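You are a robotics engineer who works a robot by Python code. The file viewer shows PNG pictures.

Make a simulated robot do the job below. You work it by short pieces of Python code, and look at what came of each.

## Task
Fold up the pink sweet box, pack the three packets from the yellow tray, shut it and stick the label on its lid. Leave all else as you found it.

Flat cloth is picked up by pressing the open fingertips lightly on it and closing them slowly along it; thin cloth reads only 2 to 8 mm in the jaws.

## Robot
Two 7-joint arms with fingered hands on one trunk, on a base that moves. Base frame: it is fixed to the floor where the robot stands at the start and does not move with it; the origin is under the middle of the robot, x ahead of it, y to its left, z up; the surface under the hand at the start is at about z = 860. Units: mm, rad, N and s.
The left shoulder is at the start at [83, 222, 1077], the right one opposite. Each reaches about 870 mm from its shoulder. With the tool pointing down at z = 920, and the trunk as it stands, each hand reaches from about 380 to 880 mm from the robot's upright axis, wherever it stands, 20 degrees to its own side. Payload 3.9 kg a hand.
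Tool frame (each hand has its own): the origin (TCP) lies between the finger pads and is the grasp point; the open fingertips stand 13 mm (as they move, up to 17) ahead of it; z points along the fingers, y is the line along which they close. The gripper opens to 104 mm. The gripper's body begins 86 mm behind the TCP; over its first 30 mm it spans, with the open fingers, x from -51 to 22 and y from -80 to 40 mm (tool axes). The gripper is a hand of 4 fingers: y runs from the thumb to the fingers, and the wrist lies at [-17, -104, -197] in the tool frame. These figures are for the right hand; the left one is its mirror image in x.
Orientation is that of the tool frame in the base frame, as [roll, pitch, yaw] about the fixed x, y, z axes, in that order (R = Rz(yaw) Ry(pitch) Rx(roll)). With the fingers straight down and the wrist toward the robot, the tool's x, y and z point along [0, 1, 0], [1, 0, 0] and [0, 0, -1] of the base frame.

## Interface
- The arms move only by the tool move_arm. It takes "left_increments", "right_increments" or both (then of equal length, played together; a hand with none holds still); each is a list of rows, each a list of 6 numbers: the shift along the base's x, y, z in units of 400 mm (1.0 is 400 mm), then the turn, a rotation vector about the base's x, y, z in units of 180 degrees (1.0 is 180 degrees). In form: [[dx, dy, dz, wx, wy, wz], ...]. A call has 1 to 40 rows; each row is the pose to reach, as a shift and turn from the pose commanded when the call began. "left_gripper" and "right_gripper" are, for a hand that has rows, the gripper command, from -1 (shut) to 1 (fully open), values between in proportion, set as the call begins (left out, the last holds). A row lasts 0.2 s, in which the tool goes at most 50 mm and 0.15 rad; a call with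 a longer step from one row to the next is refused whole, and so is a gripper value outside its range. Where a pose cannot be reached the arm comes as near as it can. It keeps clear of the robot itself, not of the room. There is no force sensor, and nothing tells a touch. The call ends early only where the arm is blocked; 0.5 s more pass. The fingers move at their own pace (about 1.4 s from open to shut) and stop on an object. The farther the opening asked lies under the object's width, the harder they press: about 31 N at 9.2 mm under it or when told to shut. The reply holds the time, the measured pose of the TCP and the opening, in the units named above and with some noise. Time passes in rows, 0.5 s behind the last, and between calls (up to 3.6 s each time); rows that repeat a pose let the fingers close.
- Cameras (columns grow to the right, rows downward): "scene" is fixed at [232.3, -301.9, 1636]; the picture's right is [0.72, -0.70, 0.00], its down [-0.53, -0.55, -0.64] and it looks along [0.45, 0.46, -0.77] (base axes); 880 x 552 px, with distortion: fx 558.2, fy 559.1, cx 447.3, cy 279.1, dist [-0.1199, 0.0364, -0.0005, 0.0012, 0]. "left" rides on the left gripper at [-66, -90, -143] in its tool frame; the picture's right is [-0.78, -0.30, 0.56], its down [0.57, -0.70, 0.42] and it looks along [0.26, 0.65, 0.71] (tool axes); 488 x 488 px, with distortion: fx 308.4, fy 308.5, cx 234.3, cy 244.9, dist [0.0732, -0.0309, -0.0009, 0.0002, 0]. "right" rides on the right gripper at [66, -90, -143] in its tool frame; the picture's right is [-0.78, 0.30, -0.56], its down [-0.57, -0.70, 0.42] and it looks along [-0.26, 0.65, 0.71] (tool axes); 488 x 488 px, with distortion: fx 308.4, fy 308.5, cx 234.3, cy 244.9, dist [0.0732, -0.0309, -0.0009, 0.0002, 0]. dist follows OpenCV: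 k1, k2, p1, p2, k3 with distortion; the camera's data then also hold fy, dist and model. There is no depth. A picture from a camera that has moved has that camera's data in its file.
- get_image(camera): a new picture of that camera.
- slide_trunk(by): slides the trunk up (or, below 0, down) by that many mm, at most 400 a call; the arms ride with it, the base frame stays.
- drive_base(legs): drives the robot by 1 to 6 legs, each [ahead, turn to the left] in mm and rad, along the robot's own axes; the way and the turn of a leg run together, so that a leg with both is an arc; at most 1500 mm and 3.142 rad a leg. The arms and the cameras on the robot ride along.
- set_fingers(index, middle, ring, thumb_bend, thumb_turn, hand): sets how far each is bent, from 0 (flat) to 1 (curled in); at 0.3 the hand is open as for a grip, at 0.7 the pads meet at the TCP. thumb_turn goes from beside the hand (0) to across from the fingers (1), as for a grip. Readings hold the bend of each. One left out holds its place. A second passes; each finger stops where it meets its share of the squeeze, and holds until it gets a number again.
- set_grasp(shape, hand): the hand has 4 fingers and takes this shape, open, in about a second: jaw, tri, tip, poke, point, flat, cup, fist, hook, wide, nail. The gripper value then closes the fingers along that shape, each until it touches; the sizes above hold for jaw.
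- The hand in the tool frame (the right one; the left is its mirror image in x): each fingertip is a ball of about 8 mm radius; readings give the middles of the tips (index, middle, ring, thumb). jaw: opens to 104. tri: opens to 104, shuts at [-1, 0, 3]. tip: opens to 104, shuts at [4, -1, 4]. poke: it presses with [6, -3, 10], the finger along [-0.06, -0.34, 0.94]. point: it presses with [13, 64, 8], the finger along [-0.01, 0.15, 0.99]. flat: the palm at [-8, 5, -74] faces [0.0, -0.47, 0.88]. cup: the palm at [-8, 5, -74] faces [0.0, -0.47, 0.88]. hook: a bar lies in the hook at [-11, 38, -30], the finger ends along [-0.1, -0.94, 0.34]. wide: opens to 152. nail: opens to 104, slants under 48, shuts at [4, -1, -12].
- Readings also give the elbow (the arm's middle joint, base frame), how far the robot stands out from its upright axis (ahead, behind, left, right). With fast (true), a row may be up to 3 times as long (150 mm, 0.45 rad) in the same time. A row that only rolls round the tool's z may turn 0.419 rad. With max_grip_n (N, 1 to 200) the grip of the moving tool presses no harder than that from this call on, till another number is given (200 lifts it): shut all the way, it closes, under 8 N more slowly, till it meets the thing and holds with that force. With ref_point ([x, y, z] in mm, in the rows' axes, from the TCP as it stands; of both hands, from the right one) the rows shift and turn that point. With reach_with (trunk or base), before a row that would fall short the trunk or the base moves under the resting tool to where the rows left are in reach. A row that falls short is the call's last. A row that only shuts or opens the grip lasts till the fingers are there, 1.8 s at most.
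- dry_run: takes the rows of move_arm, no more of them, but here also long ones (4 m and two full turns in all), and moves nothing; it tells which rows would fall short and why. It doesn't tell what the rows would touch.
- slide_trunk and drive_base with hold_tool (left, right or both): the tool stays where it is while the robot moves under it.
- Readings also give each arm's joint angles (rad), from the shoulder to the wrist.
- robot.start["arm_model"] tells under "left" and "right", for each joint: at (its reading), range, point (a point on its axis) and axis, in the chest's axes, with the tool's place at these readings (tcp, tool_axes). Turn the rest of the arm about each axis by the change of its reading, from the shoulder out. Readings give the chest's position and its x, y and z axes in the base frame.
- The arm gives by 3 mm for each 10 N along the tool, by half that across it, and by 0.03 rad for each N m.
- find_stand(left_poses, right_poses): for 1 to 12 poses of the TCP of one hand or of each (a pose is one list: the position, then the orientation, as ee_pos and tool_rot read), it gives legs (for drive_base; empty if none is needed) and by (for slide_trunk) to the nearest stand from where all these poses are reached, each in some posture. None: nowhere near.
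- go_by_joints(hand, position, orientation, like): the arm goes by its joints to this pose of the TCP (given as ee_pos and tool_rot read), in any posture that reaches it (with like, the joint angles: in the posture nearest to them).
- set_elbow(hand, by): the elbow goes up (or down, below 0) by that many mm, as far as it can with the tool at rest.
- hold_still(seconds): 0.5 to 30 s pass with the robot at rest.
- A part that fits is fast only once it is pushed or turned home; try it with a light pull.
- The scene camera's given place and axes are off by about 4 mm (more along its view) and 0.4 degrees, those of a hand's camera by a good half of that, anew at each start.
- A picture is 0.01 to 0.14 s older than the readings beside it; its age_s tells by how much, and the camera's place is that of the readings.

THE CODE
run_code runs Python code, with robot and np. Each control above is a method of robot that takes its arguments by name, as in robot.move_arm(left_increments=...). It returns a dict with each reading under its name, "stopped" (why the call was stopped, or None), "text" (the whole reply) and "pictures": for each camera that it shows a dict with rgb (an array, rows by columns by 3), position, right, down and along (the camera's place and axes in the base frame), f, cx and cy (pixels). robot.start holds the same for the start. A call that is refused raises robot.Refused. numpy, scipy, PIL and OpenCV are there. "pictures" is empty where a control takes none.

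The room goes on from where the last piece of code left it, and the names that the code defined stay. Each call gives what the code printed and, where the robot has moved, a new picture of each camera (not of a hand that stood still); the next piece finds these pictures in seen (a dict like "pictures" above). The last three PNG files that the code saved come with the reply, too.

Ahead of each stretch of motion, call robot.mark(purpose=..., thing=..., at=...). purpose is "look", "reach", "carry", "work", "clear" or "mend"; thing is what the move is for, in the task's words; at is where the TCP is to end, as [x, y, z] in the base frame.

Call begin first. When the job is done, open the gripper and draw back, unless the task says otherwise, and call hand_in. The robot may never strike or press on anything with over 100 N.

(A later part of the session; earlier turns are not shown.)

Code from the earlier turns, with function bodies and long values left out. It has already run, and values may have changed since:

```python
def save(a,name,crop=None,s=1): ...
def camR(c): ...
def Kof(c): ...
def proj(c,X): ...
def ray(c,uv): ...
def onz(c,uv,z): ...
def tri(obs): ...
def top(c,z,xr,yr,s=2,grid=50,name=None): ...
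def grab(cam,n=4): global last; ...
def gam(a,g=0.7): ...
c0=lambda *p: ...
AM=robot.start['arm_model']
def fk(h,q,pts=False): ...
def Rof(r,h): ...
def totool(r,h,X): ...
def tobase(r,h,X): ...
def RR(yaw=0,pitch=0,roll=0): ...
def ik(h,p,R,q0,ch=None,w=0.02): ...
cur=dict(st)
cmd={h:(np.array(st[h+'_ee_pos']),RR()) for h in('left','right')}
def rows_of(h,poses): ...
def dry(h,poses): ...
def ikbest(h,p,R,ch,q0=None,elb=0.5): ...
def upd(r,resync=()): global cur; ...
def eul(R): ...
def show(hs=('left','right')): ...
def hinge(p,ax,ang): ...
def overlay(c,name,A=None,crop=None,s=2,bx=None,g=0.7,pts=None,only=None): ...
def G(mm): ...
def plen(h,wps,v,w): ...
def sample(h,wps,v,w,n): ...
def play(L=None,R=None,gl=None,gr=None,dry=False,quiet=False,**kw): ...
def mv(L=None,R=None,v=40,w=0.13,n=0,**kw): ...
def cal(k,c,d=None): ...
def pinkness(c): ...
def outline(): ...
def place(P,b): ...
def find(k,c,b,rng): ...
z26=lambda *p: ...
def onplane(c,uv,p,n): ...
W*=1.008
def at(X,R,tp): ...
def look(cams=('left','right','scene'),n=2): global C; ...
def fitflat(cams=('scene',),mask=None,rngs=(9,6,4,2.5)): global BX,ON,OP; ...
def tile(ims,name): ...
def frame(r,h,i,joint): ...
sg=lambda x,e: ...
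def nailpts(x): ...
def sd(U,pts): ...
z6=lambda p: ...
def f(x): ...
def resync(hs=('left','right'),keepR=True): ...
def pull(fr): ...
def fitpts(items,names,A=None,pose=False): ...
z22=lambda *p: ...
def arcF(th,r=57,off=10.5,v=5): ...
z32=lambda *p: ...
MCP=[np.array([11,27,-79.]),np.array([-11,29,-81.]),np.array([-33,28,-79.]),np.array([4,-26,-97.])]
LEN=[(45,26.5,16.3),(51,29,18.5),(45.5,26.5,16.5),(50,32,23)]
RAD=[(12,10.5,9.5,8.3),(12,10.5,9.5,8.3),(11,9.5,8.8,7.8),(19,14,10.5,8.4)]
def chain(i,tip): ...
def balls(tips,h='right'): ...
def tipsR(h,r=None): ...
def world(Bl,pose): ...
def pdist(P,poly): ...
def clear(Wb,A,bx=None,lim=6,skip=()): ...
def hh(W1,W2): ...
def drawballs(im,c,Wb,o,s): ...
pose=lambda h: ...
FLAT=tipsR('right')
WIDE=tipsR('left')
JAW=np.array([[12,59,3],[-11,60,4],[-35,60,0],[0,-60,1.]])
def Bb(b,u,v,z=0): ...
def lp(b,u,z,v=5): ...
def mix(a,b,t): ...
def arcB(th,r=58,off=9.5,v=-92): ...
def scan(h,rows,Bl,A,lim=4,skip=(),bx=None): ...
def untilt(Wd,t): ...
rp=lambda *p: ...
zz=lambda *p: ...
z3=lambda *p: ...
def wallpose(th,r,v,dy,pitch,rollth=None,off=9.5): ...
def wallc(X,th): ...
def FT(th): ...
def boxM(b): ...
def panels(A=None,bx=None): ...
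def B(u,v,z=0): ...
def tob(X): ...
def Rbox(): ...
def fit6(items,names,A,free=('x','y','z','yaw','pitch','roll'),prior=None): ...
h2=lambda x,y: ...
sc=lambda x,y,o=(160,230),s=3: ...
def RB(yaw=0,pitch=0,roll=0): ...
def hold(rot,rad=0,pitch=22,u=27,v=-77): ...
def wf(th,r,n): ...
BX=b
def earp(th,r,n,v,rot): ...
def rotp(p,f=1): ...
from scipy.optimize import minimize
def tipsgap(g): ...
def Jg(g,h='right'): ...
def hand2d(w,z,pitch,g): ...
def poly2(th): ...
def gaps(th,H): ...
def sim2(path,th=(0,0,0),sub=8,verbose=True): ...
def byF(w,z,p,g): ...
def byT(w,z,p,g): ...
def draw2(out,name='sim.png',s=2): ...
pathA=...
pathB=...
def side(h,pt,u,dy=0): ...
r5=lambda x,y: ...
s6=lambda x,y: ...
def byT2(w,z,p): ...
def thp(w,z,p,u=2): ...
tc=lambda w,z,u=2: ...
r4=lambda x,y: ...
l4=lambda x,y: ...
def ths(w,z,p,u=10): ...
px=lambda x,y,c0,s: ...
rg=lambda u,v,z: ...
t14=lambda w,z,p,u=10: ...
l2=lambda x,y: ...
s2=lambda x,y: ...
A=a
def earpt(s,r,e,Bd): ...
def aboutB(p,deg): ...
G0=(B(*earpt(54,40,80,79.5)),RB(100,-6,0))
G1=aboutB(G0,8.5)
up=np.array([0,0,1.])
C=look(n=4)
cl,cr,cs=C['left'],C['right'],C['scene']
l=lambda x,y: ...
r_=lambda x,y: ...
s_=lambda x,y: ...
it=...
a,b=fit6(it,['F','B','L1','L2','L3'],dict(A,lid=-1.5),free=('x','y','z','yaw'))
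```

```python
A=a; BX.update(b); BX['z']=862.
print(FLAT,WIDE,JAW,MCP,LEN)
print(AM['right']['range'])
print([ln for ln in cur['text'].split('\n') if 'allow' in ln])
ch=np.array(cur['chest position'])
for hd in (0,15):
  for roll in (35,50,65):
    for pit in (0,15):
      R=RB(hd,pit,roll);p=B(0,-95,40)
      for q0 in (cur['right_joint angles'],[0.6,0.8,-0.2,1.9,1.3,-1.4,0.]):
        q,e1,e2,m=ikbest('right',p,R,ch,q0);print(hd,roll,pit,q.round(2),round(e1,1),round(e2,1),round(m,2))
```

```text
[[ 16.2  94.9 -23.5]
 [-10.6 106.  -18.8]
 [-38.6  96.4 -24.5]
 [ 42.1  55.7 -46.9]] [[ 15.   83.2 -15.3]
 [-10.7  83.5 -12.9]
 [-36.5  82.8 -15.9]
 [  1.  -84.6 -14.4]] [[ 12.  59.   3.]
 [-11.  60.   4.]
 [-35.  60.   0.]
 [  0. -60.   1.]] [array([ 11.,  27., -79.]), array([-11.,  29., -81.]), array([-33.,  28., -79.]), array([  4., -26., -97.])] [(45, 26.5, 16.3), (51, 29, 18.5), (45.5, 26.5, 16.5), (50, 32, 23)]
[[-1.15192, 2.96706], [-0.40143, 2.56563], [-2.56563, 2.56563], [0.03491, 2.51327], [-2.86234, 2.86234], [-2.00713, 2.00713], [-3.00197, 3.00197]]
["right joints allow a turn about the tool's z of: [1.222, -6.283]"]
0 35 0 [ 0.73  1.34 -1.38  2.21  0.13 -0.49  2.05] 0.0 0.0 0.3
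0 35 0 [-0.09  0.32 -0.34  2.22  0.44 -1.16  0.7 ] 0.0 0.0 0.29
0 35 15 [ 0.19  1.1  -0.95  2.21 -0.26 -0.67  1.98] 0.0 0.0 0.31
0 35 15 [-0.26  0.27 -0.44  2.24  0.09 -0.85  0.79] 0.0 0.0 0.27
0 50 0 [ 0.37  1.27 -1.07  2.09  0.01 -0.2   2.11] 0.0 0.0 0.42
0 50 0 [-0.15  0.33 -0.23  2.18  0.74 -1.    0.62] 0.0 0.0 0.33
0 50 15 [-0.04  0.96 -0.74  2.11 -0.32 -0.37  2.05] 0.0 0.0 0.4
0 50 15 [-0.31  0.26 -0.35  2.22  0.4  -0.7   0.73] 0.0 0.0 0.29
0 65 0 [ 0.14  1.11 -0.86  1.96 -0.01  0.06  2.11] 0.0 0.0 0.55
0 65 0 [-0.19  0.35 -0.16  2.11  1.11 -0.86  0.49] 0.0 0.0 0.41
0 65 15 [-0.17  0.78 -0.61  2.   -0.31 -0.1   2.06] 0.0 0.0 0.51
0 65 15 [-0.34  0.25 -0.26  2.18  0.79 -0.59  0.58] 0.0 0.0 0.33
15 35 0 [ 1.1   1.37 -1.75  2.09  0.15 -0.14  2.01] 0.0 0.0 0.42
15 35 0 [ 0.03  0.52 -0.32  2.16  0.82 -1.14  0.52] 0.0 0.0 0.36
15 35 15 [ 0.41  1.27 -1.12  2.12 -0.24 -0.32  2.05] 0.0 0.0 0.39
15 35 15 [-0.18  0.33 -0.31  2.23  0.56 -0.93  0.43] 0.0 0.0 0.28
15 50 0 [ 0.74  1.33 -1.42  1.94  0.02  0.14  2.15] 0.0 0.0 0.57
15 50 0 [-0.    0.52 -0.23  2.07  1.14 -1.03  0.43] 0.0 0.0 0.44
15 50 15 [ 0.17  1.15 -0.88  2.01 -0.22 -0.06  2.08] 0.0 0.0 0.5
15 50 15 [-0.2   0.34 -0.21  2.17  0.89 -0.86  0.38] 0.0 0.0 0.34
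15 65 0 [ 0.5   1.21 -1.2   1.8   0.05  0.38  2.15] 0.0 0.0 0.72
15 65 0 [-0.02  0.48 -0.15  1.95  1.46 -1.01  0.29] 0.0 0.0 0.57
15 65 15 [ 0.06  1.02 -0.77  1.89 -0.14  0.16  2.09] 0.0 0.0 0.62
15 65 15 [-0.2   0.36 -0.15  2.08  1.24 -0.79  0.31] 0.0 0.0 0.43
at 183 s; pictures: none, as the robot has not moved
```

```python
TI=np.array([7,6,3.5])
Gf=at(B(17,-109,10),RB(97,-8,-7),TI); Gp=aboutB(Gf,-6)
print(tob(Gf[0]),tob(Gp[0]),tob(cmd['right'][0]))
print(clear(world(Jg(0),Gf),dict(A,B=88,BR=83),lim=8)); print(clear(world(Jg(18),Gp),dict(A,B=81.5,BR=78),lim=8))
pr,Rr=cmd['right']
robot.mark(purpose='mend',thing='pink sweet box (take the right back ear lower)',at=[float(x) for x in Gp[0]])
play(R=[(pr,Rr)],gr=18)
```

```text
[[  24.  -113.6   15.1]] [[  25.9 -113.6   20.2]] [[  24.  -120.1   41.4]]
{'base': ('indexT', 0.0), 'BR': ('thumbT', -4.6), 'R1': ('indexT', 2.9), 'table': ('indexT', 3.0)}
{'base': ('indexT', 4.2), 'BR': ('thumbT', 0.5), 'table': ('indexT', 7.2)}
t 184.8 stopped None chest [-178.4, 0.2, 1220.2]
right [338.6, -115.2, 904.4] err [-1.4 -0.1  1. ] [ 0.005 -0.    -0.001] gap 18.8 jaw q [0.75, 0.97, -0.84, 1.58, -1.52, 1.17, 1.9]
    tips [[8.4, 15.8, 3.9], [-10.8, 17.3, 4.4], [-31.5, 16.8, 1.6], [0.4, -19.6, 2.7]] bend [0.63, 0.63, 0.63, 0.62, 1.0]
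    base [[328.6, -101.6, 897.3], [347.1, -96.8, 899.6], [366.8, -93.3, 905.6], [341.8, -134.7, 904.2]]
at 185 s; pictures: scene, right
```

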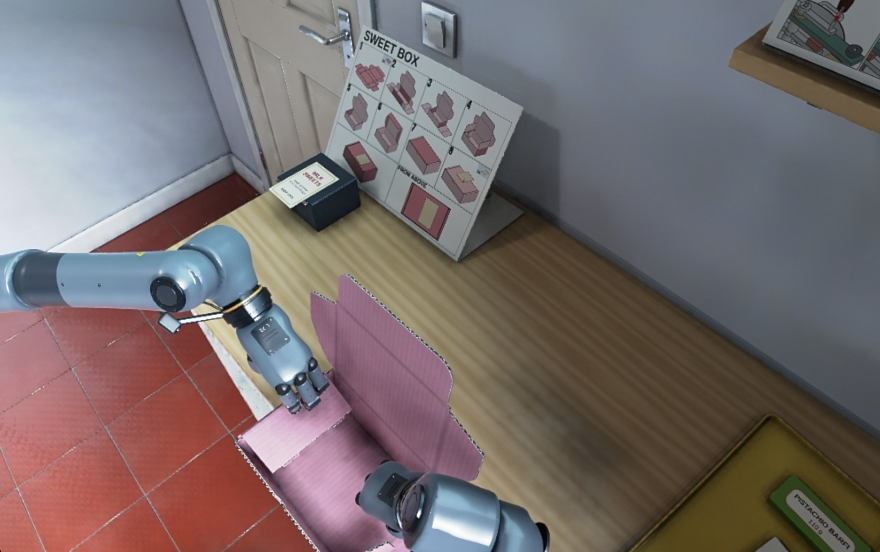

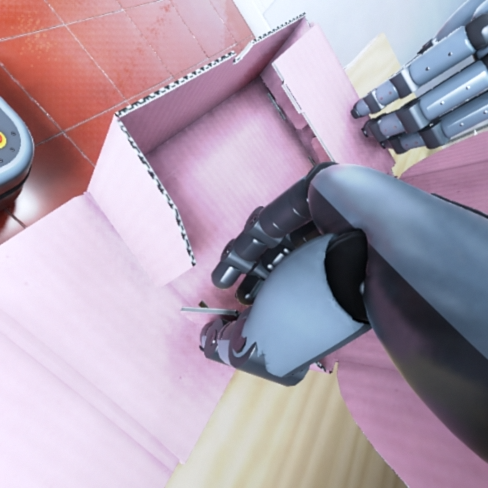

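```python
C=look(n=4)
At=dict(A,B=80.3,lid=-2.6)
overlay(C['scene'],'o3.png',At,s=4,crop=(220,260,500,552),only=['lid','L3','B','F','tuck','DL','DR'])
```

```text
at 185 s; pictures: o3.png
```

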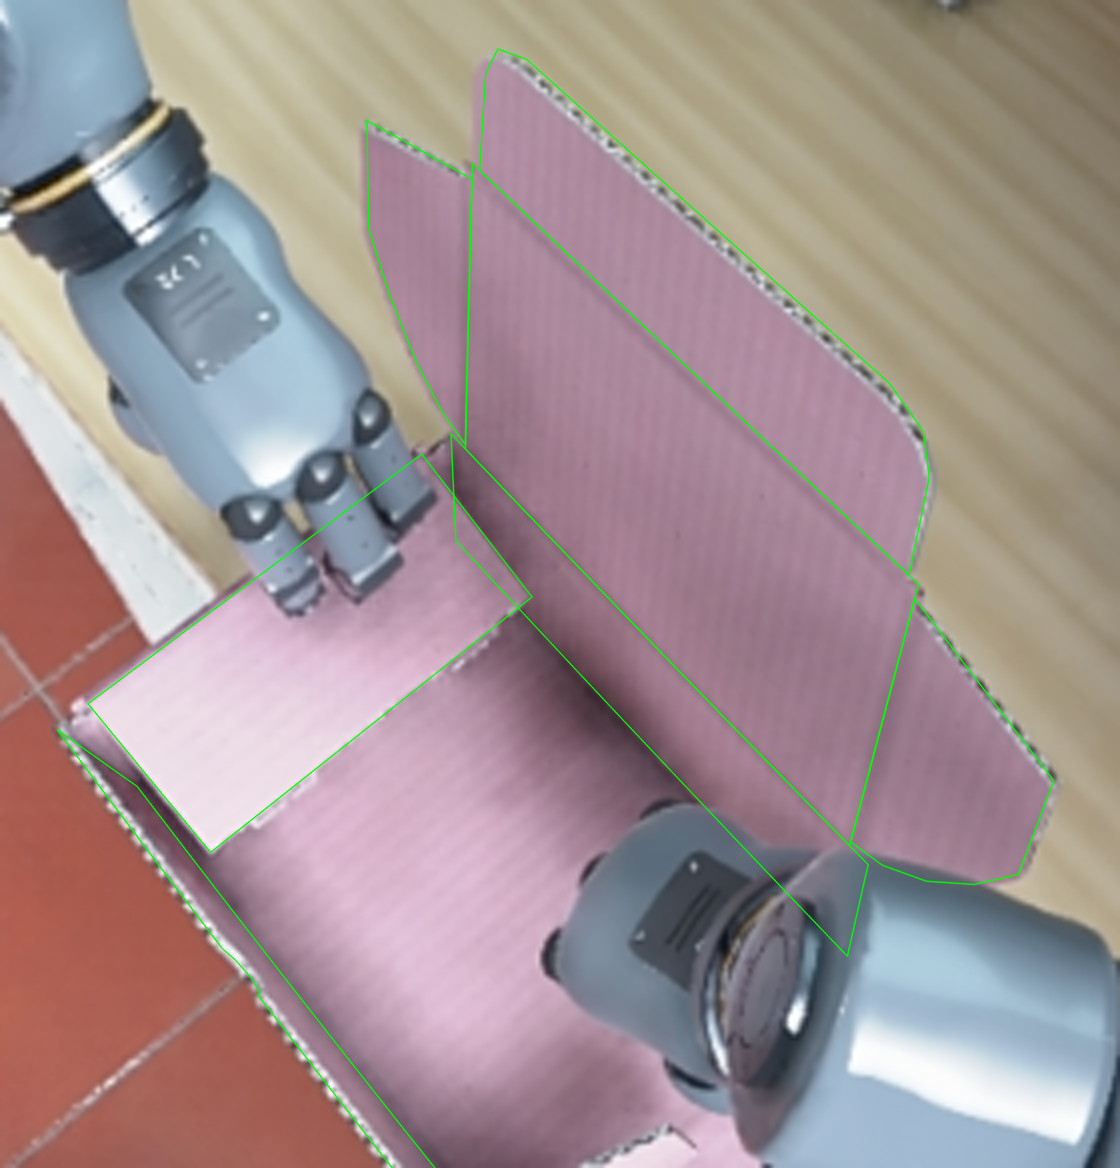

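```python
Gp=aboutB(Gf,-7.3)
mv(R=[Gp],v=12,quiet=True)
play(R=[Gp]*4,gr=0)
if cur['right_finger_gap']>2: upd(robot.hold_still(seconds=0.6)); show(['right'])
print(tob(tobase(cur,'right',cur['right_fingertips'])))
```

```text
t 187.9 stopped None chest [-179.3, 0.3, 1222.5]
right [340.7, -108.0, 884.7] err [-1.7  0.7  1.4] [ 0.002 -0.003 -0.001] gap 0.1 jaw q [0.79, 0.88, -0.89, 1.43, -1.49, 1.24, 1.96]
    tips [[7.2, 5.3, 3.8], [-10.7, 4.8, 4.4], [-30.1, 2.2, -0.2], [0.4, -9.1, 2.2]] bend [0.7, 0.71, 0.71, 0.69, 1.0]
    base [[333.0, -104.1, 880.3], [350.8, -102.6, 879.7], [370.3, -102.3, 884.6], [341.4, -117.3, 883.6]]
[[  17.  -109.    18.3]
 [  34.8 -107.5   17.7]
 [  54.3 -107.1   22.6]
 [  25.4 -122.2   21.6]]
at 188 s; pictures: scene, right
```

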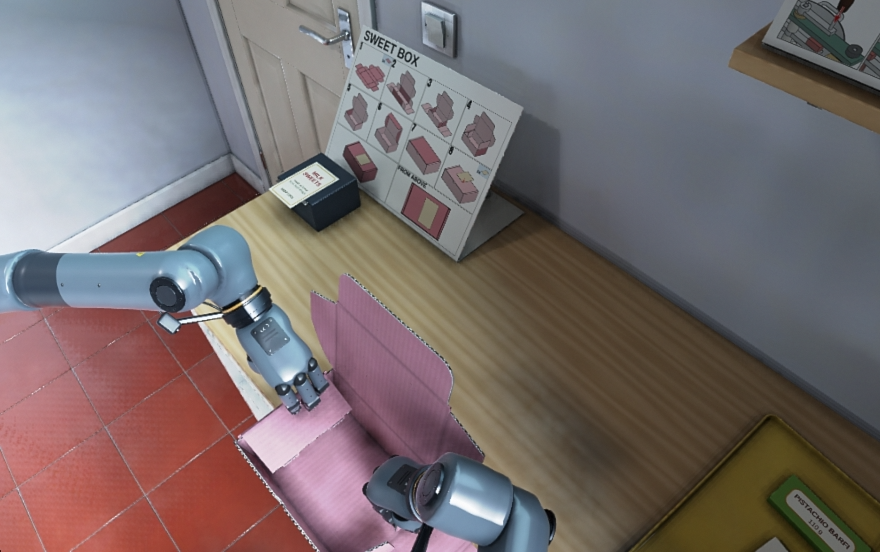

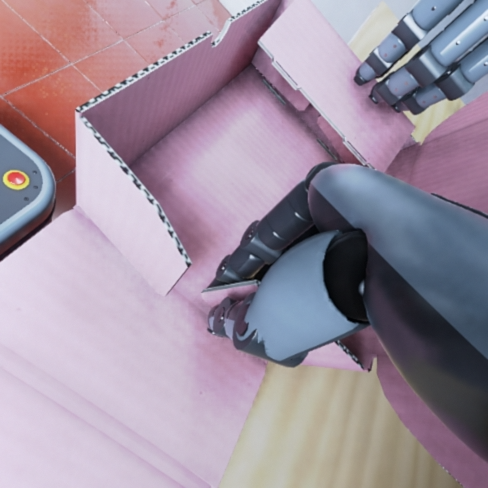

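```python
robot.mark(purpose='work',thing='pink sweet box (hold the back wall upright and the base down)',at=[float(x) for x in Gf[0]])
play(R=[aboutB(Gf,-4),aboutB(Gf,0),(Gf[0]-6*up,Gf[1]),(Gf[0]-11*up,Gf[1])])
print(tob(tobase(cur,'right',cur['right_fingertips'])))
C=look(n=4)
overlay(C['scene'],'o3.png',dict(A,B=88,lid=-1),s=4,crop=(220,260,500,552),only=['lid','L3','B','F','tuck','DL','DR'])
print(pathA,pathB,RAD)
```

```text
t 189.2 stopped None chest [-180.7, -0.0, 1222.4]
right [336.4, -107.6, 876.5] err [-3.6  1.1 10.4] [ 0.01  -0.008  0.001] gap 0.1 jaw q [0.73, 0.93, -0.88, 1.55, -1.56, 1.12, 1.96]
    tips [[7.1, 4.2, 4.0], [-10.2, 2.7, 4.0], [-30.1, 2.2, -0.2], [-0.6, -8.6, 3.3]] bend [0.71, 0.71, 0.72, 0.69, 1.0]
    base [[329.6, -104.7, 871.1], [346.7, -104.2, 873.6], [365.8, -101.9, 880.3], [338.3, -116.4, 874.4]]
[[  13.6 -109.7    9.1]
 [  30.7 -109.1   11.6]
 [  49.8 -106.7   18.3]
 [  22.4 -121.3   12.4]]
[(np.float64(182.39380447895917), np.float64(-46.77408884062428), 55, 46), (np.float64(149.99293113938484), np.float64(-60.16144601402893), 56, 46), (np.float64(143.99293113938484), np.float64(-29.161446014028932), 56, 46), (np.float64(129.99293113938484), np.float64(2.8385539859710676), 56, 46), (np.float64(111.99293113938485), np.float64(26.838553985971068), 56, 46), (np.float64(89.58535853993513), np.float64(46.458252013392254), 57, 46), (np.float64(67.17121083117208), np.float64(60.085121085304195), 58, 46), (np.float64(46.750614166499744), np.float64(67.71927486100219), 59, 46), (np.float64(28.750614166499737), np.float64(69.71927486100219), 59, 46), (np.float64(7.371448131911981), np.float64(71.0718164087688), 58, 46), (np.float64(-5.1300052576341155), np.float64(71.26637524429327), 55, 46)] [(np.float64(-10.454579235884566), np.float64(71.08992881970337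), 48, 46), (np.float64(-14.396264905764765), np.float64(70.12846930576134), 40, 46), (np.float64(-17.392300823369563), np.float64(67.71684044502658), 32, 46), (np.float64(-19.884372557503134), np.float64(64.92144571260295), 24, 46), (np.float64(-21.823974766550148), np.float64(60.81615814975959), 16, 46), (np.float64(-23.173355299776315), np.float64(55.48088250921183), 8, 46), (np.float64(-23.781810497980068), np.float64(48.129134296072706), 2, 46)] [(12, 10.5, 9.5, 8.3), (12, 10.5, 9.5, 8.3), (11, 9.5, 8.8, 7.8), (19, 14, 10.5, 8.4)]
at 189 s; pictures: scene, right, o3.png
```

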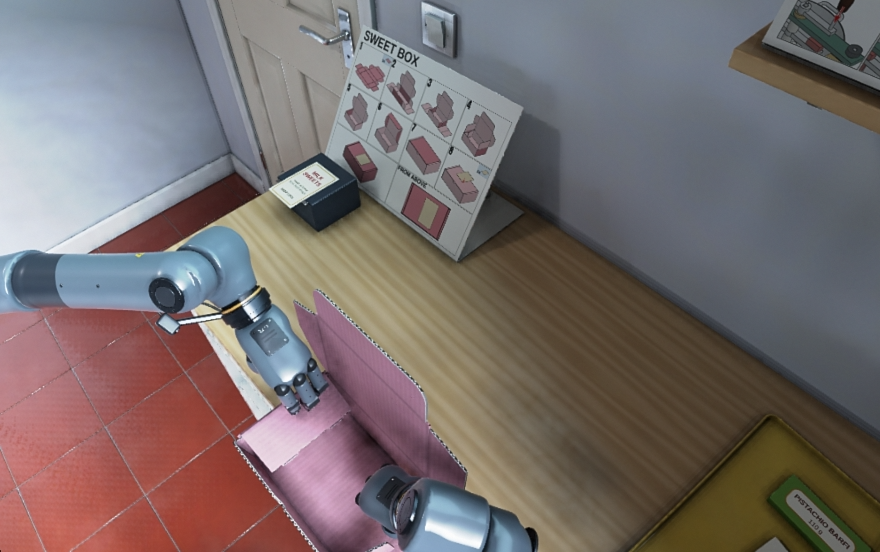

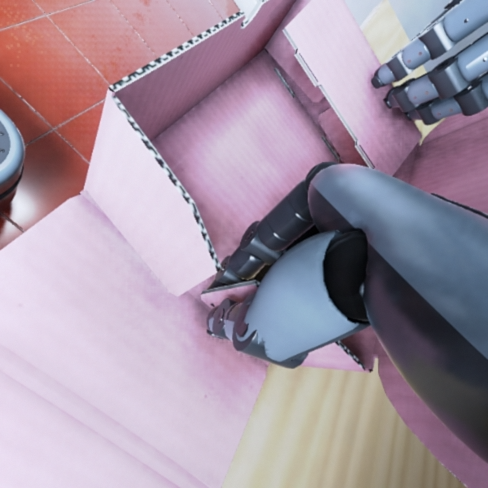

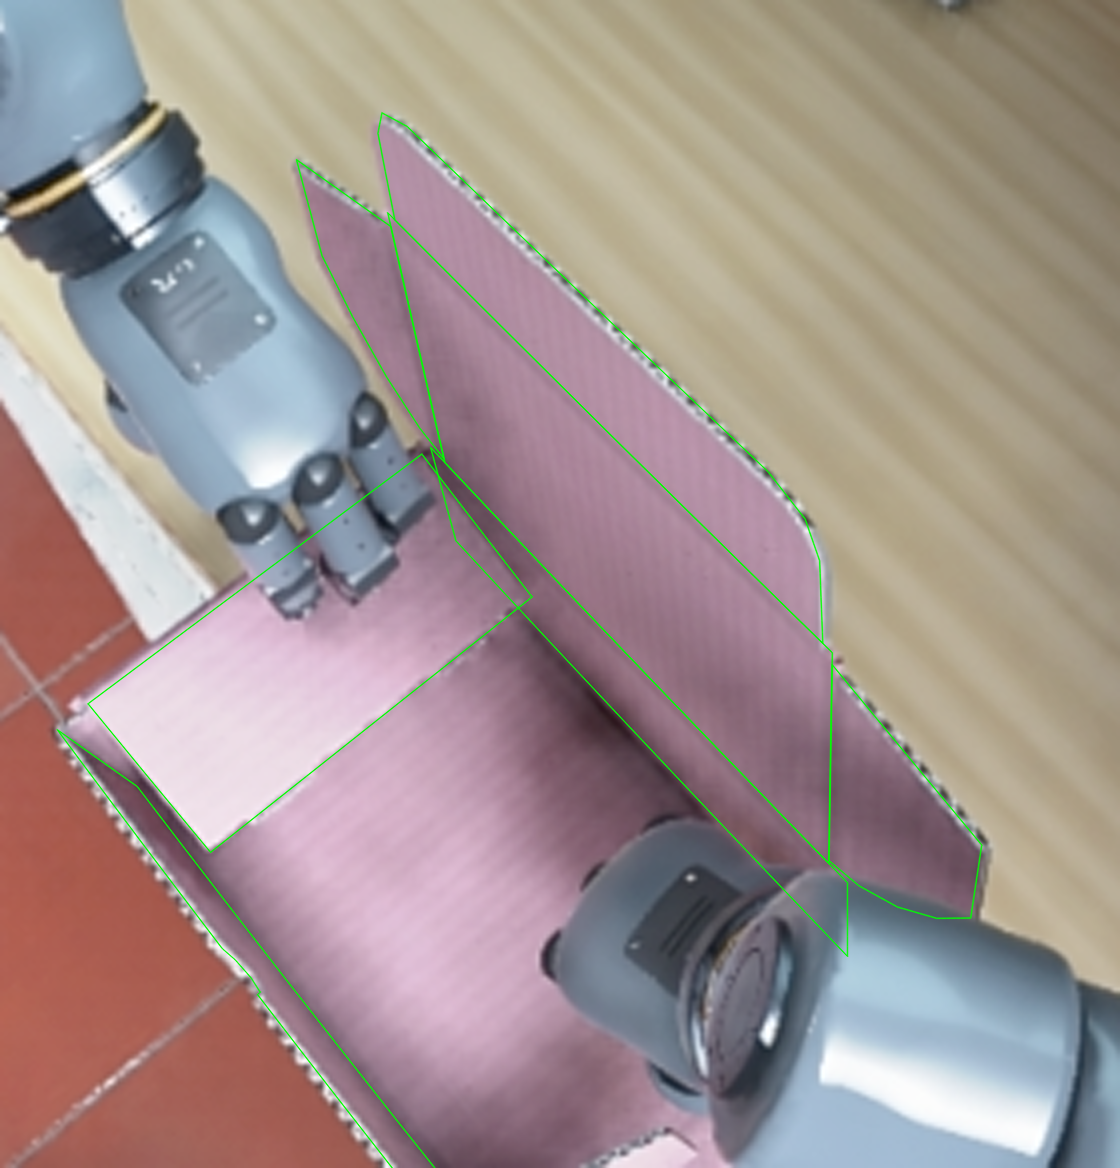

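```python
def sim3(path,th,rest,sub=6,verbose=True):
    th=np.array(th,float);rest=np.array(rest,float);out=[];k=1.26*np.pi/180
    for a_,b_ in zip(path[:-1],path[1:]):
        for t in np.linspace(0,1,sub+1)[1:]:
            H_,N=hand2d(*(np.array(a_)*(1-t)+np.array(b_)*t))
            def E(x):
                g,P=gaps(x,H_);return .5*k*((x-rest)@(x-rest))+.5*3*(np.minimum(g,0)**2).sum()+.5*5*max(0,x[0]-91.6)**2
            for _ in range(3): th=minimize(E,th,method='L-BFGS-B',bounds=[(max(0,v-4),v+4) for v in th]).x
        g,P=gaps(th,H_);c={}
        for i in np.where(g<0)[0]: c[str(N[i])]=round(c.get(str(N[i]),0)-3*g[i],1)
        out.append((th.copy(),H_))
        if verbose: print(np.round(b_).astype(int).tolist(),th.round(0),'tip',P[3].round(0),{k_:float(v) for k_,v in c.items()})
    return out
def tT(w,z,p,g=24):
    "thumb tip at (w,z) -> TCP path point"
    t=tipsgap(g)[3];pr_=np.radians(p);fw=t[1]*np.cos(pr_)+t[2]*np.sin(pr_);u_=t[1]*np.sin(pr_)-t[2]*np.cos(pr_)
    return (w+fw,z-u_,p,g)
pth=[tT(-3.8,80.4,-3,6),tT(8,92,4,15),tT(34,98,12),tT(58,88,21),tT(70,68,30),tT(68,48,38),tT(58,38,45),tT(44,50,45),tT(29,58,43),tT(16,62,38),tT(10,63,31),tT(9.5,63,24)]
draw2(sim3(pth,(90,60,44),(45,31,42)))
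```

```text
[-8, 96, 4, 15] [57. 48. 58.] tip [-29.  85.] {'indexT': 0.2, 'middleT': 0.2}
[14, 105, 12, 24] [54. 41. 51.] tip [-17. 101.] {'indexT': 0.1, 'middleT': 0.1}
[39, 98, 21, 24] [51. 36. 46.] tip [ -2. 110.] {'indexT': 0.1, 'middleT': 0.1}
[53, 81, 30, 24] [50. 35. 45.] tip [  1. 111.] {'indexT': 0.1, 'middleT': 0.1}
[53, 63, 38, 24] [45. 50. 58.] tip [-13.  85.] {'indexT': 0.5, 'middleT': 0.5}
[45, 55, 45, 24] [41. 59. 68.] tip [-15.  66.] {'indexT': 0.6, 'middleT': 0.6, 'thumbT': 0.2}
[31, 67, 45, 24] [57. 51. 60.] tip [-31.  78.] {'indexT': 0.5, 'middleT': 0.5, 'thumbT': 0.2}
[16, 75, 43, 24] [72. 44. 53.] tip [-48.  85.] {'indexT': 0.3, 'middleT': 0.3, 'thumbT': 0.3}
[1, 77, 38, 24] [84. 40. 49.] tip [-64.  83.] {'indexT': 0.2, 'middleT': 0.2, 'thumbT': 0.6}
[-7, 76, 31, 24] [89. 41. 51.] tip [-71.  73.] {'indexT': 0.2, 'middleT': 0.2, 'thumbT': 0.7}
[-9, 74, 24, 24] [90. 46. 55.] tip [-71.  61.] {'indexT': 0.4, 'middleT': 0.4, 'thumbT': 0.7}
at 189 s; pictures: sim.png
```

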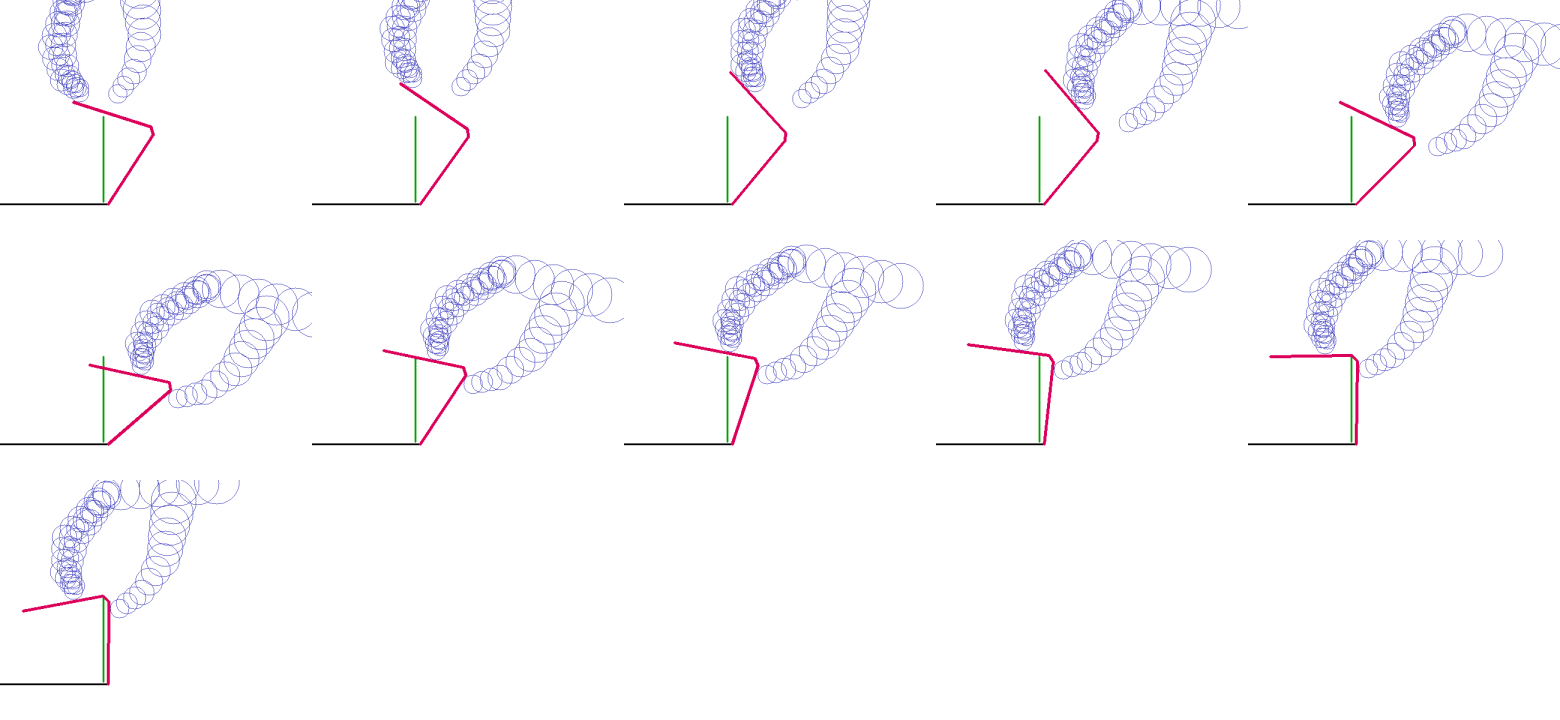

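```python
g_=34
pth=[tT(-3.8,80.4,-3,6),tT(8,93,5,20),tT(32,100,13,g_),tT(56,94,21,g_),tT(72,80,29,g_),tT(79,64,37,g_),tT(77,50,45,g_),tT(68,40,53,g_),tT(54,40,58,g_),tT(41,50,58,g_),tT(28,57,54,g_),tT(17,61,47,g_),tT(11,62,39,g_),tT(9.5,62,31,g_),tT(9.5,62,23,g_)]
draw2(sim3(pth,(90,60,44),(45,31,42)))
```

```text
[-11, 98, 5, 20] [55. 42. 52.] tip [-19.  99.] {'thumbT': 0.3}
[7, 109, 13, 34] [47. 32. 43.] tip [ 12. 114.] {'thumbT': 0.0}
[32, 106, 21, 34] [45. 31. 42.] tip [ 18. 115.] {}
[50, 95, 29, 34] [40. 28. 39.] tip [ 36. 116.] {'index2': 0.1}
[60, 82, 37, 34] [34. 26. 37.] tip [ 52. 112.] {'index1': 0.1}
[60, 71, 45, 34] [31. 24. 36.] tip [ 62. 109.] {'index1': 0.1}
[55, 63, 53, 34] [36. 14. 23.] tip [ 81. 110.] {'index0': 0.6, 'thumbT': 0.7}
[43, 64, 58, 34] [44.  2. 16.] tip [ 85. 113.] {'index0': 0.5, 'thumbT': 1.1}
[30, 74, 58, 34] [59.  0.  2.] tip [ 73. 124.] {'index0': 1.3, 'thumbT': 2.0}
[15, 80, 54, 34] [68.  0.  0.] tip [ 53. 133.] {'index0': 8.8, 'thumbT': 13.5}
[1, 82, 47, 34] [78.  0.  0.] tip [ 31. 140.] {'index0': 12.8, 'thumbT': 18.2}
[-8, 81, 39, 34] [84.  0.  0.] tip [ 15. 143.] {'index0': 10.6, 'thumbT': 15.7}
[-12, 78, 31, 34] [88.  0.  0.] tip [  5. 143.] {'index0': 4.5, 'thumbT': 6.6}
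[-14, 75, 23, 34] [89.  0.  4.] tip [ -3. 143.] {'index0': 0.9, 'thumbT': 2.6}
at 189 s; pictures: sim.png
```

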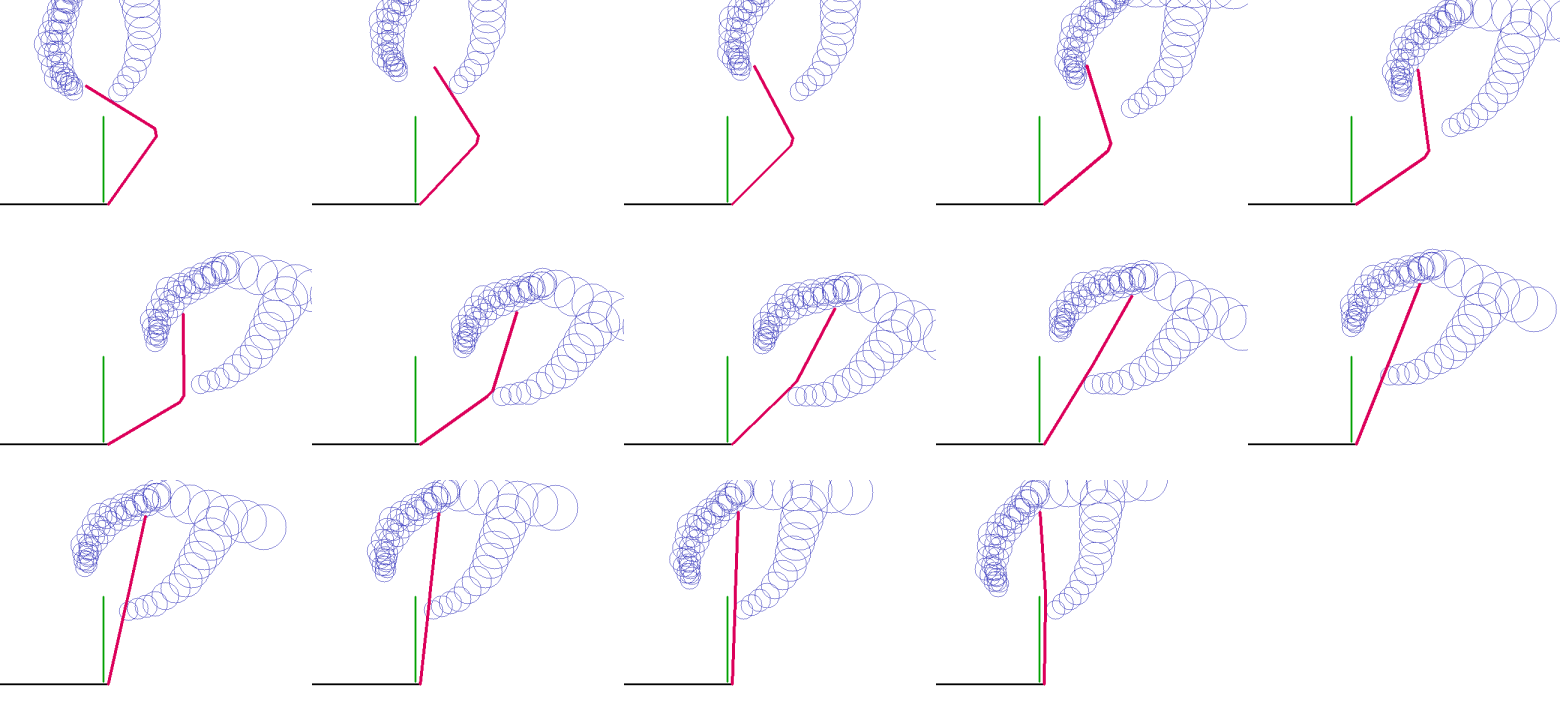

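```python
g_=28
pth=[tT(-3.8,80.4,-3,6),tT(22,85,5,20),tT(48,84,13,g_),tT(66,78,21,g_),tT(76,68,29,g_),tT(78,58,37,g_),tT(74,50,45,g_),tT(66,44,53,g_),tT(54,44,60,g_),tT(41,53,60,g_),tT(28,59,55,g_),tT(17,62,48,g_),tT(11,63,40,g_),tT(9.5,63,32,g_),tT(9.5,63,25,g_)]
draw2(sim3(pth,(90,60,44),(45,31,42)))
```

```text
[3, 90, 5, 20] [56. 49. 59.] tip [-29.  81.] {'indexT': 0.2, 'middleT': 0.2}
[26, 92, 13, 28] [55. 43. 53.] tip [-21.  96.] {'indexT': 0.2, 'middleT': 0.2}
[45, 89, 21, 28] [52. 37. 47.] tip [ -6. 108.] {'indexT': 0.1, 'middleT': 0.1}
[57, 82, 29, 28] [49. 34. 44.] tip [  6. 113.] {'indexT': 0.0, 'middleT': 0.0}
[61, 74, 37, 28] [48. 33. 43.] tip [  9. 114.] {'indexT': 0.0, 'middleT': 0.0}
[60, 69, 45, 28] [49. 34. 44.] tip [  5. 113.] {'indexT': 0.1, 'middleT': 0.1}
[54, 64, 53, 28] [53. 36. 46.] tip [ -6. 110.] {'indexT': 0.2, 'middleT': 0.2}
[45, 66, 60, 28] [54. 39. 49.] tip [-13. 105.] {'indexT': 0.2, 'middleT': 0.2}
[32, 75, 60, 28] [60. 35. 46.] tip [-20. 109.] {'indexT': 0.1, 'middleT': 0.1, 'thumbT': 0.2}
[17, 80, 55, 28] [73. 32. 42.] tip [-38. 109.] {'indexT': 0.0, 'middleT': 0.0, 'thumbT': 0.5}
[4, 81, 48, 28] [83. 31. 42.] tip [-56. 102.] {'thumbT': 0.8}
[-5, 80, 40, 28] [88. 32. 43.] tip [-67.  93.] {'indexT': 0.0, 'middleT': 0.0, 'thumbT': 0.8}
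[-9, 78, 32, 28] [90. 38. 48.] tip [-72.  80.] {'indexT': 0.1, 'middleT': 0.1, 'thumbT': 0.7}
[-10, 76, 25, 28] [90. 43. 52.] tip [-72.  68.] {'indexT': 0.2, 'middleT': 0.2, 'thumbT': 0.7}
at 189 s; pictures: sim.png
```

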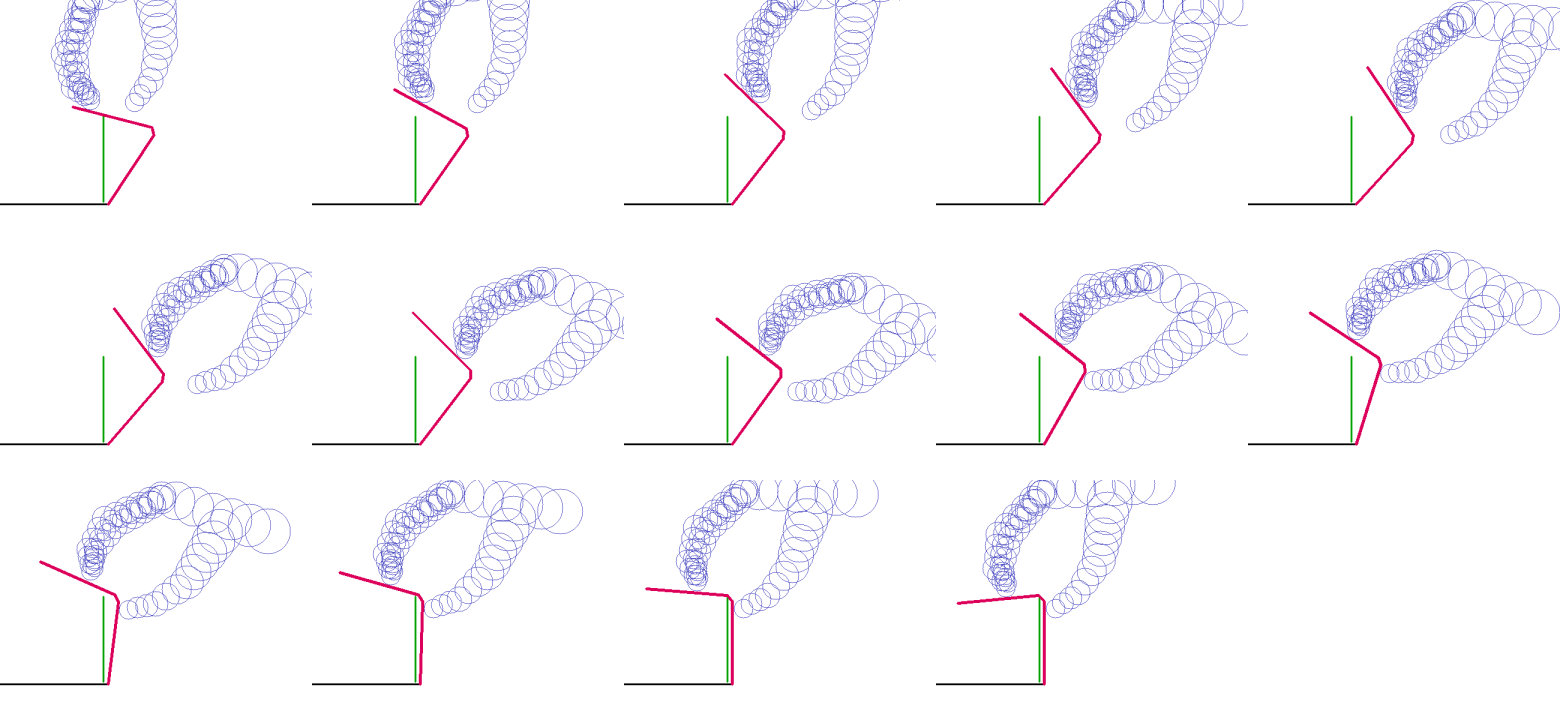

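```python
A.update(B=88,lid=-1,BR=83)
TH28=np.array([0,-23.2,3.])
def tp(u,w,z,p,hd,T=None): return at(B(u,W+w,z),RB(hd,p),TH28 if T is None else T)
spec=[(9,20,89,4,-90),(2,46,87,11,-91),(-12,65,79,18,-94),(-28,75,68,25,-98),(-43,77,57,32,-102),(-55,74,47,39,-106),(-62,68,41,46,-109)]
rowsA=[tp(*s) for s in spec]
spec2=[(-63,53,41,53,-110),(-63,39,50,54,-110),(-63,26,56,51,-110),(-63,15,59,45,-110),(-63,10.5,60,38,-110),(-63,9.5,60,31,-110)]
rowsB=[tp(*s) for s in spec2]
rest_=[tp(-63,9.5,58,p,-110) for p in (24,16,8,0)]+[tp(-48,9.5,48,0,-110)]
ok=play(L=rowsA+rowsB+rest_,dry=True)
scan('left',rowsA+rowsB,Jg(28,'left'),dict(A,L1=45,L2=31,L3=42,F=75,FL=79,BL=79),skip=('L1','L2','L3'),lim=8)
if ok:
    robot.mark(purpose='mend',thing='pink sweet box (new grip on the left side wall)',at=[float(x) for x in rowsA[-1][0]])
    play(L=rowsA,gl=28); show(['right'])
C=look(n=3)
At=dict(A,L1=47,L2=31,L3=42,F=75,FL=79,BL=79)
overlay(C['left'],'o1.png',At,s=2,only=['F','FL','L1','L2','L3'])
overlay(C['scene'],'o3.png',At,s=4,crop=(150,260,430,552),only=['F','FL','BL','L1','L2','L3'])
```

```text
every row is in reach
left 7 {'FL': ('ringT', 5.7)}
left 8 {'FL': ('ringT', 7.3)}
left 10 {'FL': ('thumbT', 4.2)}
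left 11 {'FL': ('thumbT', -0.3)}
left 12 {'FL': ('thumbT', -1.2)}
t 191.0 stopped None chest [-180.8, 1.0, 1222.1]
left [250.5, 177.7, 922.8] err [-0.3  2.1  1. ] [-0.007 -0.009  0.006] gap 27.2 jaw q [0.32, 0.92, -0.35, 1.55, 2.42, -1.62, -1.57]
    tips [[-9.2, 21.3, 4.0], [11.3, 21.8, 3.9], [31.0, 22.4, 0.2], [-0.9, -22.1, 3.3]] bend [0.59, 0.59, 0.59, 0.6, 1.0]
    base [[235.9, 164.1, 935.3], [255.2, 157.1, 936.0], [274.6, 152.9, 939.2], [254.0, 190.1, 904.6]]
t 191.0 stopped None chest [-180.8, 1.0, 1222.1]
right [335.9, -105.0, 877.2] err [-4.1  3.7 11.1] [ 0.008 -0.004  0.002] gap 0.1 jaw q [0.73, 0.93, -0.88, 1.55, -1.56, 1.12, 1.96]
    tips [[7.2, 2.6, 3.0], [-10.2, 2.7, 4.0], [-30.1, 2.2, -0.2], [0.4, -10.0, 2.7]] bend [0.71, 0.71, 0.72, 0.69, 1.0]
    base [[329.0, -103.6, 873.0], [346.2, -101.6, 874.2], [365.3, -99.3, 880.9], [336.9, -115.2, 875.8]]
at 191 s; pictures: scene, left, o1.png, o3.png
```

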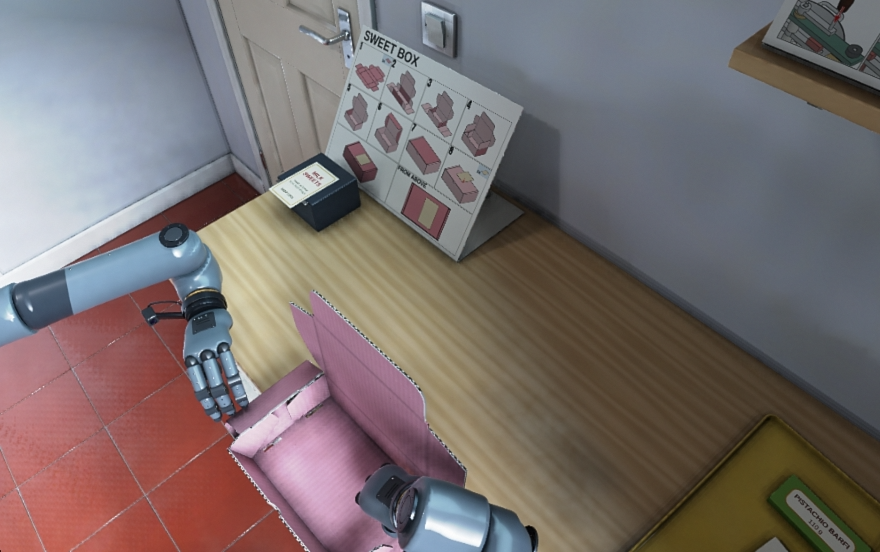

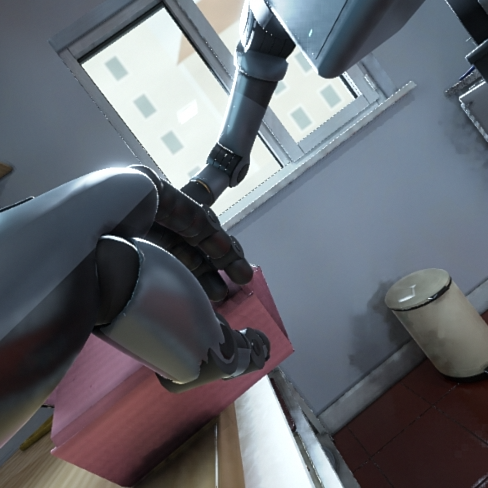

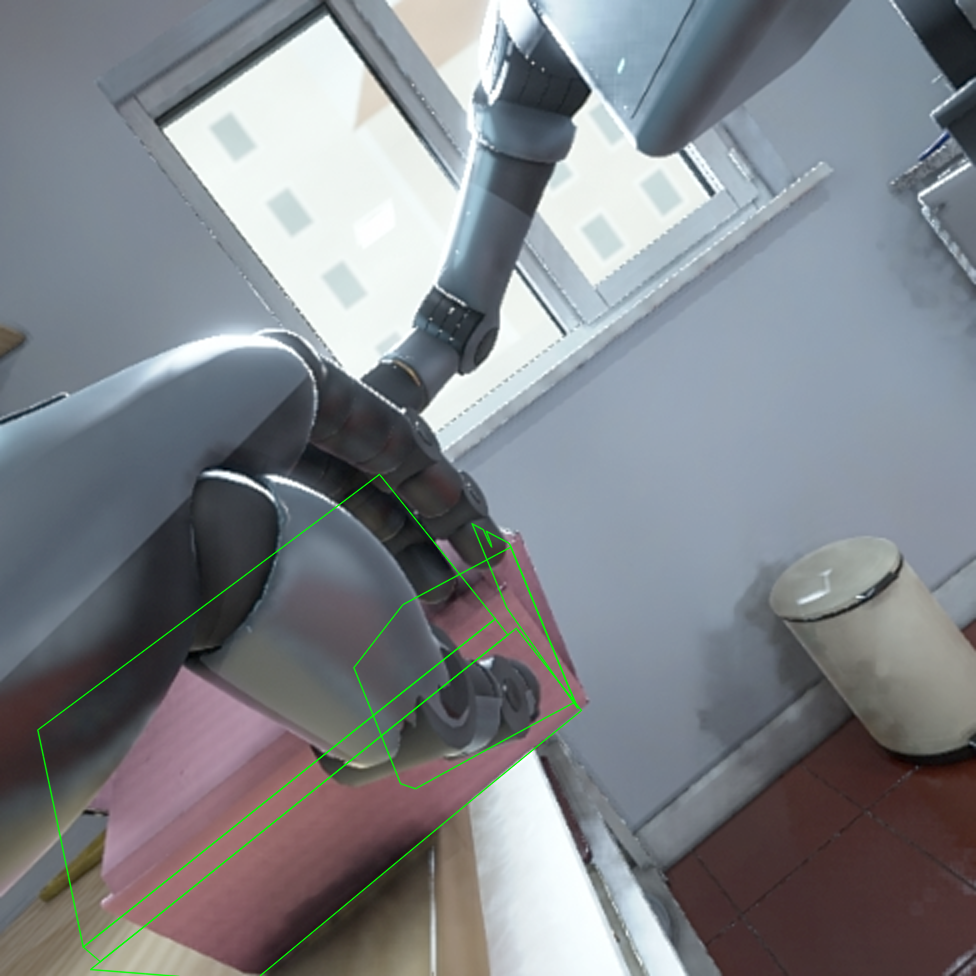

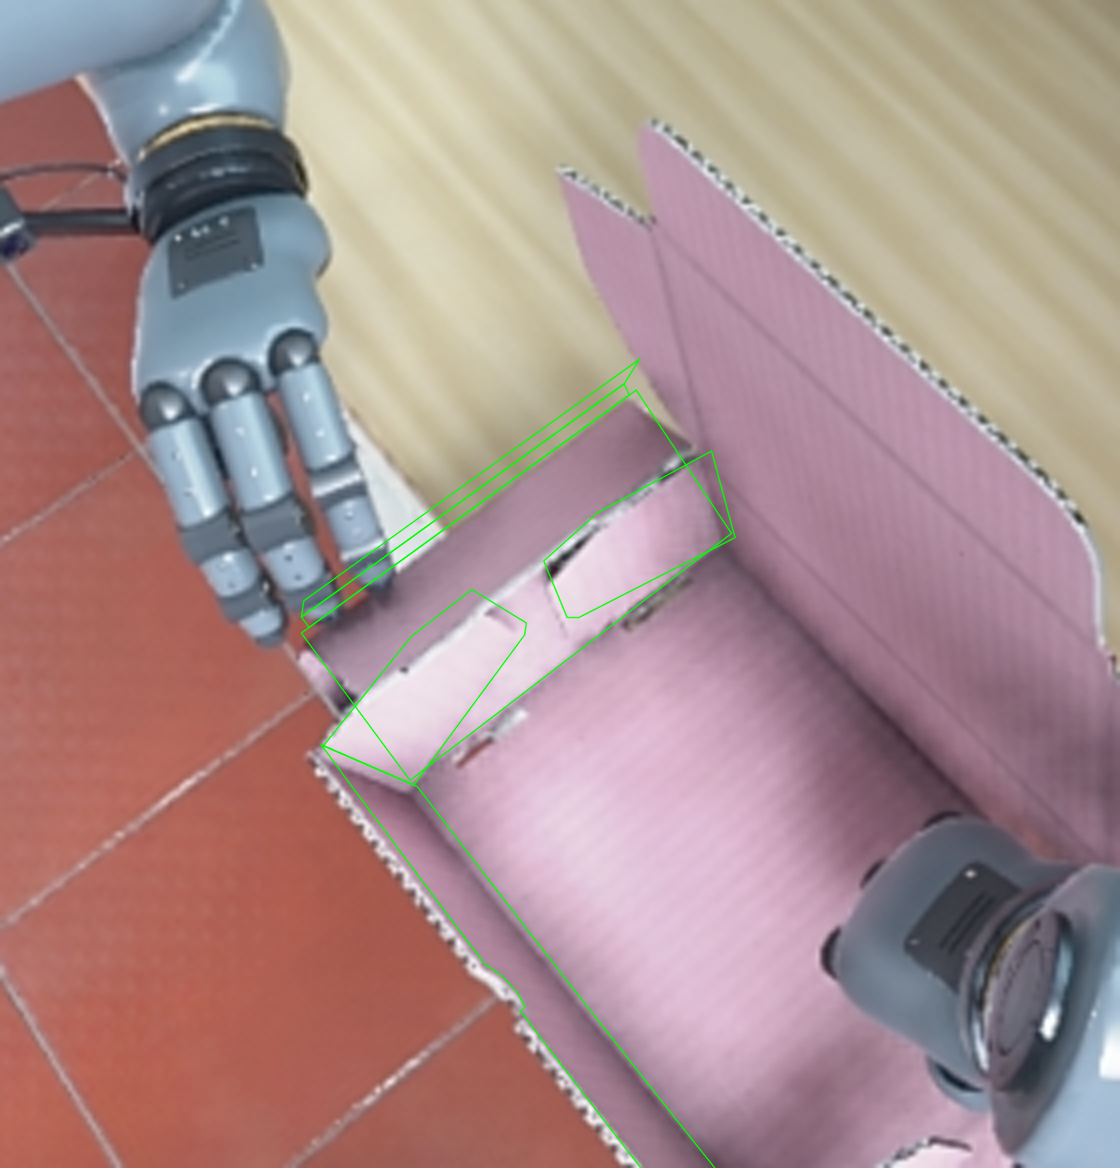

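```python
upd(robot.set_fingers(index=0.3,hand='left')); show(['left'])
print(tob(tobase(cur,'left',cur['left_fingertips'])))
C=look(n=4)
save(gam(C['left']['rgb'],0.7),'l.png',crop=(20,220,330,488),s=3.5)
save(gam(C['right']['rgb'],1.0),'r.png',crop=(60,0,440,260),s=3)
save(gam(C['scene']['rgb'],0.8),'s.png',crop=(200,270,480,552),s=4)
```

```text
t 192.3 stopped None chest [-181.2, 0.9, 1222.1]
left [250.1, 177.3, 922.9] err [-0.7  1.7  1.1] [-0.006 -0.009  0.001] gap 62.7 fingers q [0.32, 0.92, -0.35, 1.55, 2.42, -1.62, -1.57]
    tips [[-11.9, 54.1, 4.2], [11.3, 21.8, 3.9], [31.8, 22.5, 1.0], [-0.9, -22.1, 3.3]] bend [0.34, 0.59, 0.59, 0.57, 1.0]
    base [[225.2, 143.1, 958.9], [254.7, 156.7, 936.0], [274.6, 151.5, 938.8], [253.7, 189.7, 904.7]]
[[-92.1 137.6  96.9]
 [-62.6 151.3  74. ]
 [-42.7 146.2  76.8]
 [-63.8 184.4  42.7]]
at 192 s; pictures: scene, left, l.png, r.png, s.png
```

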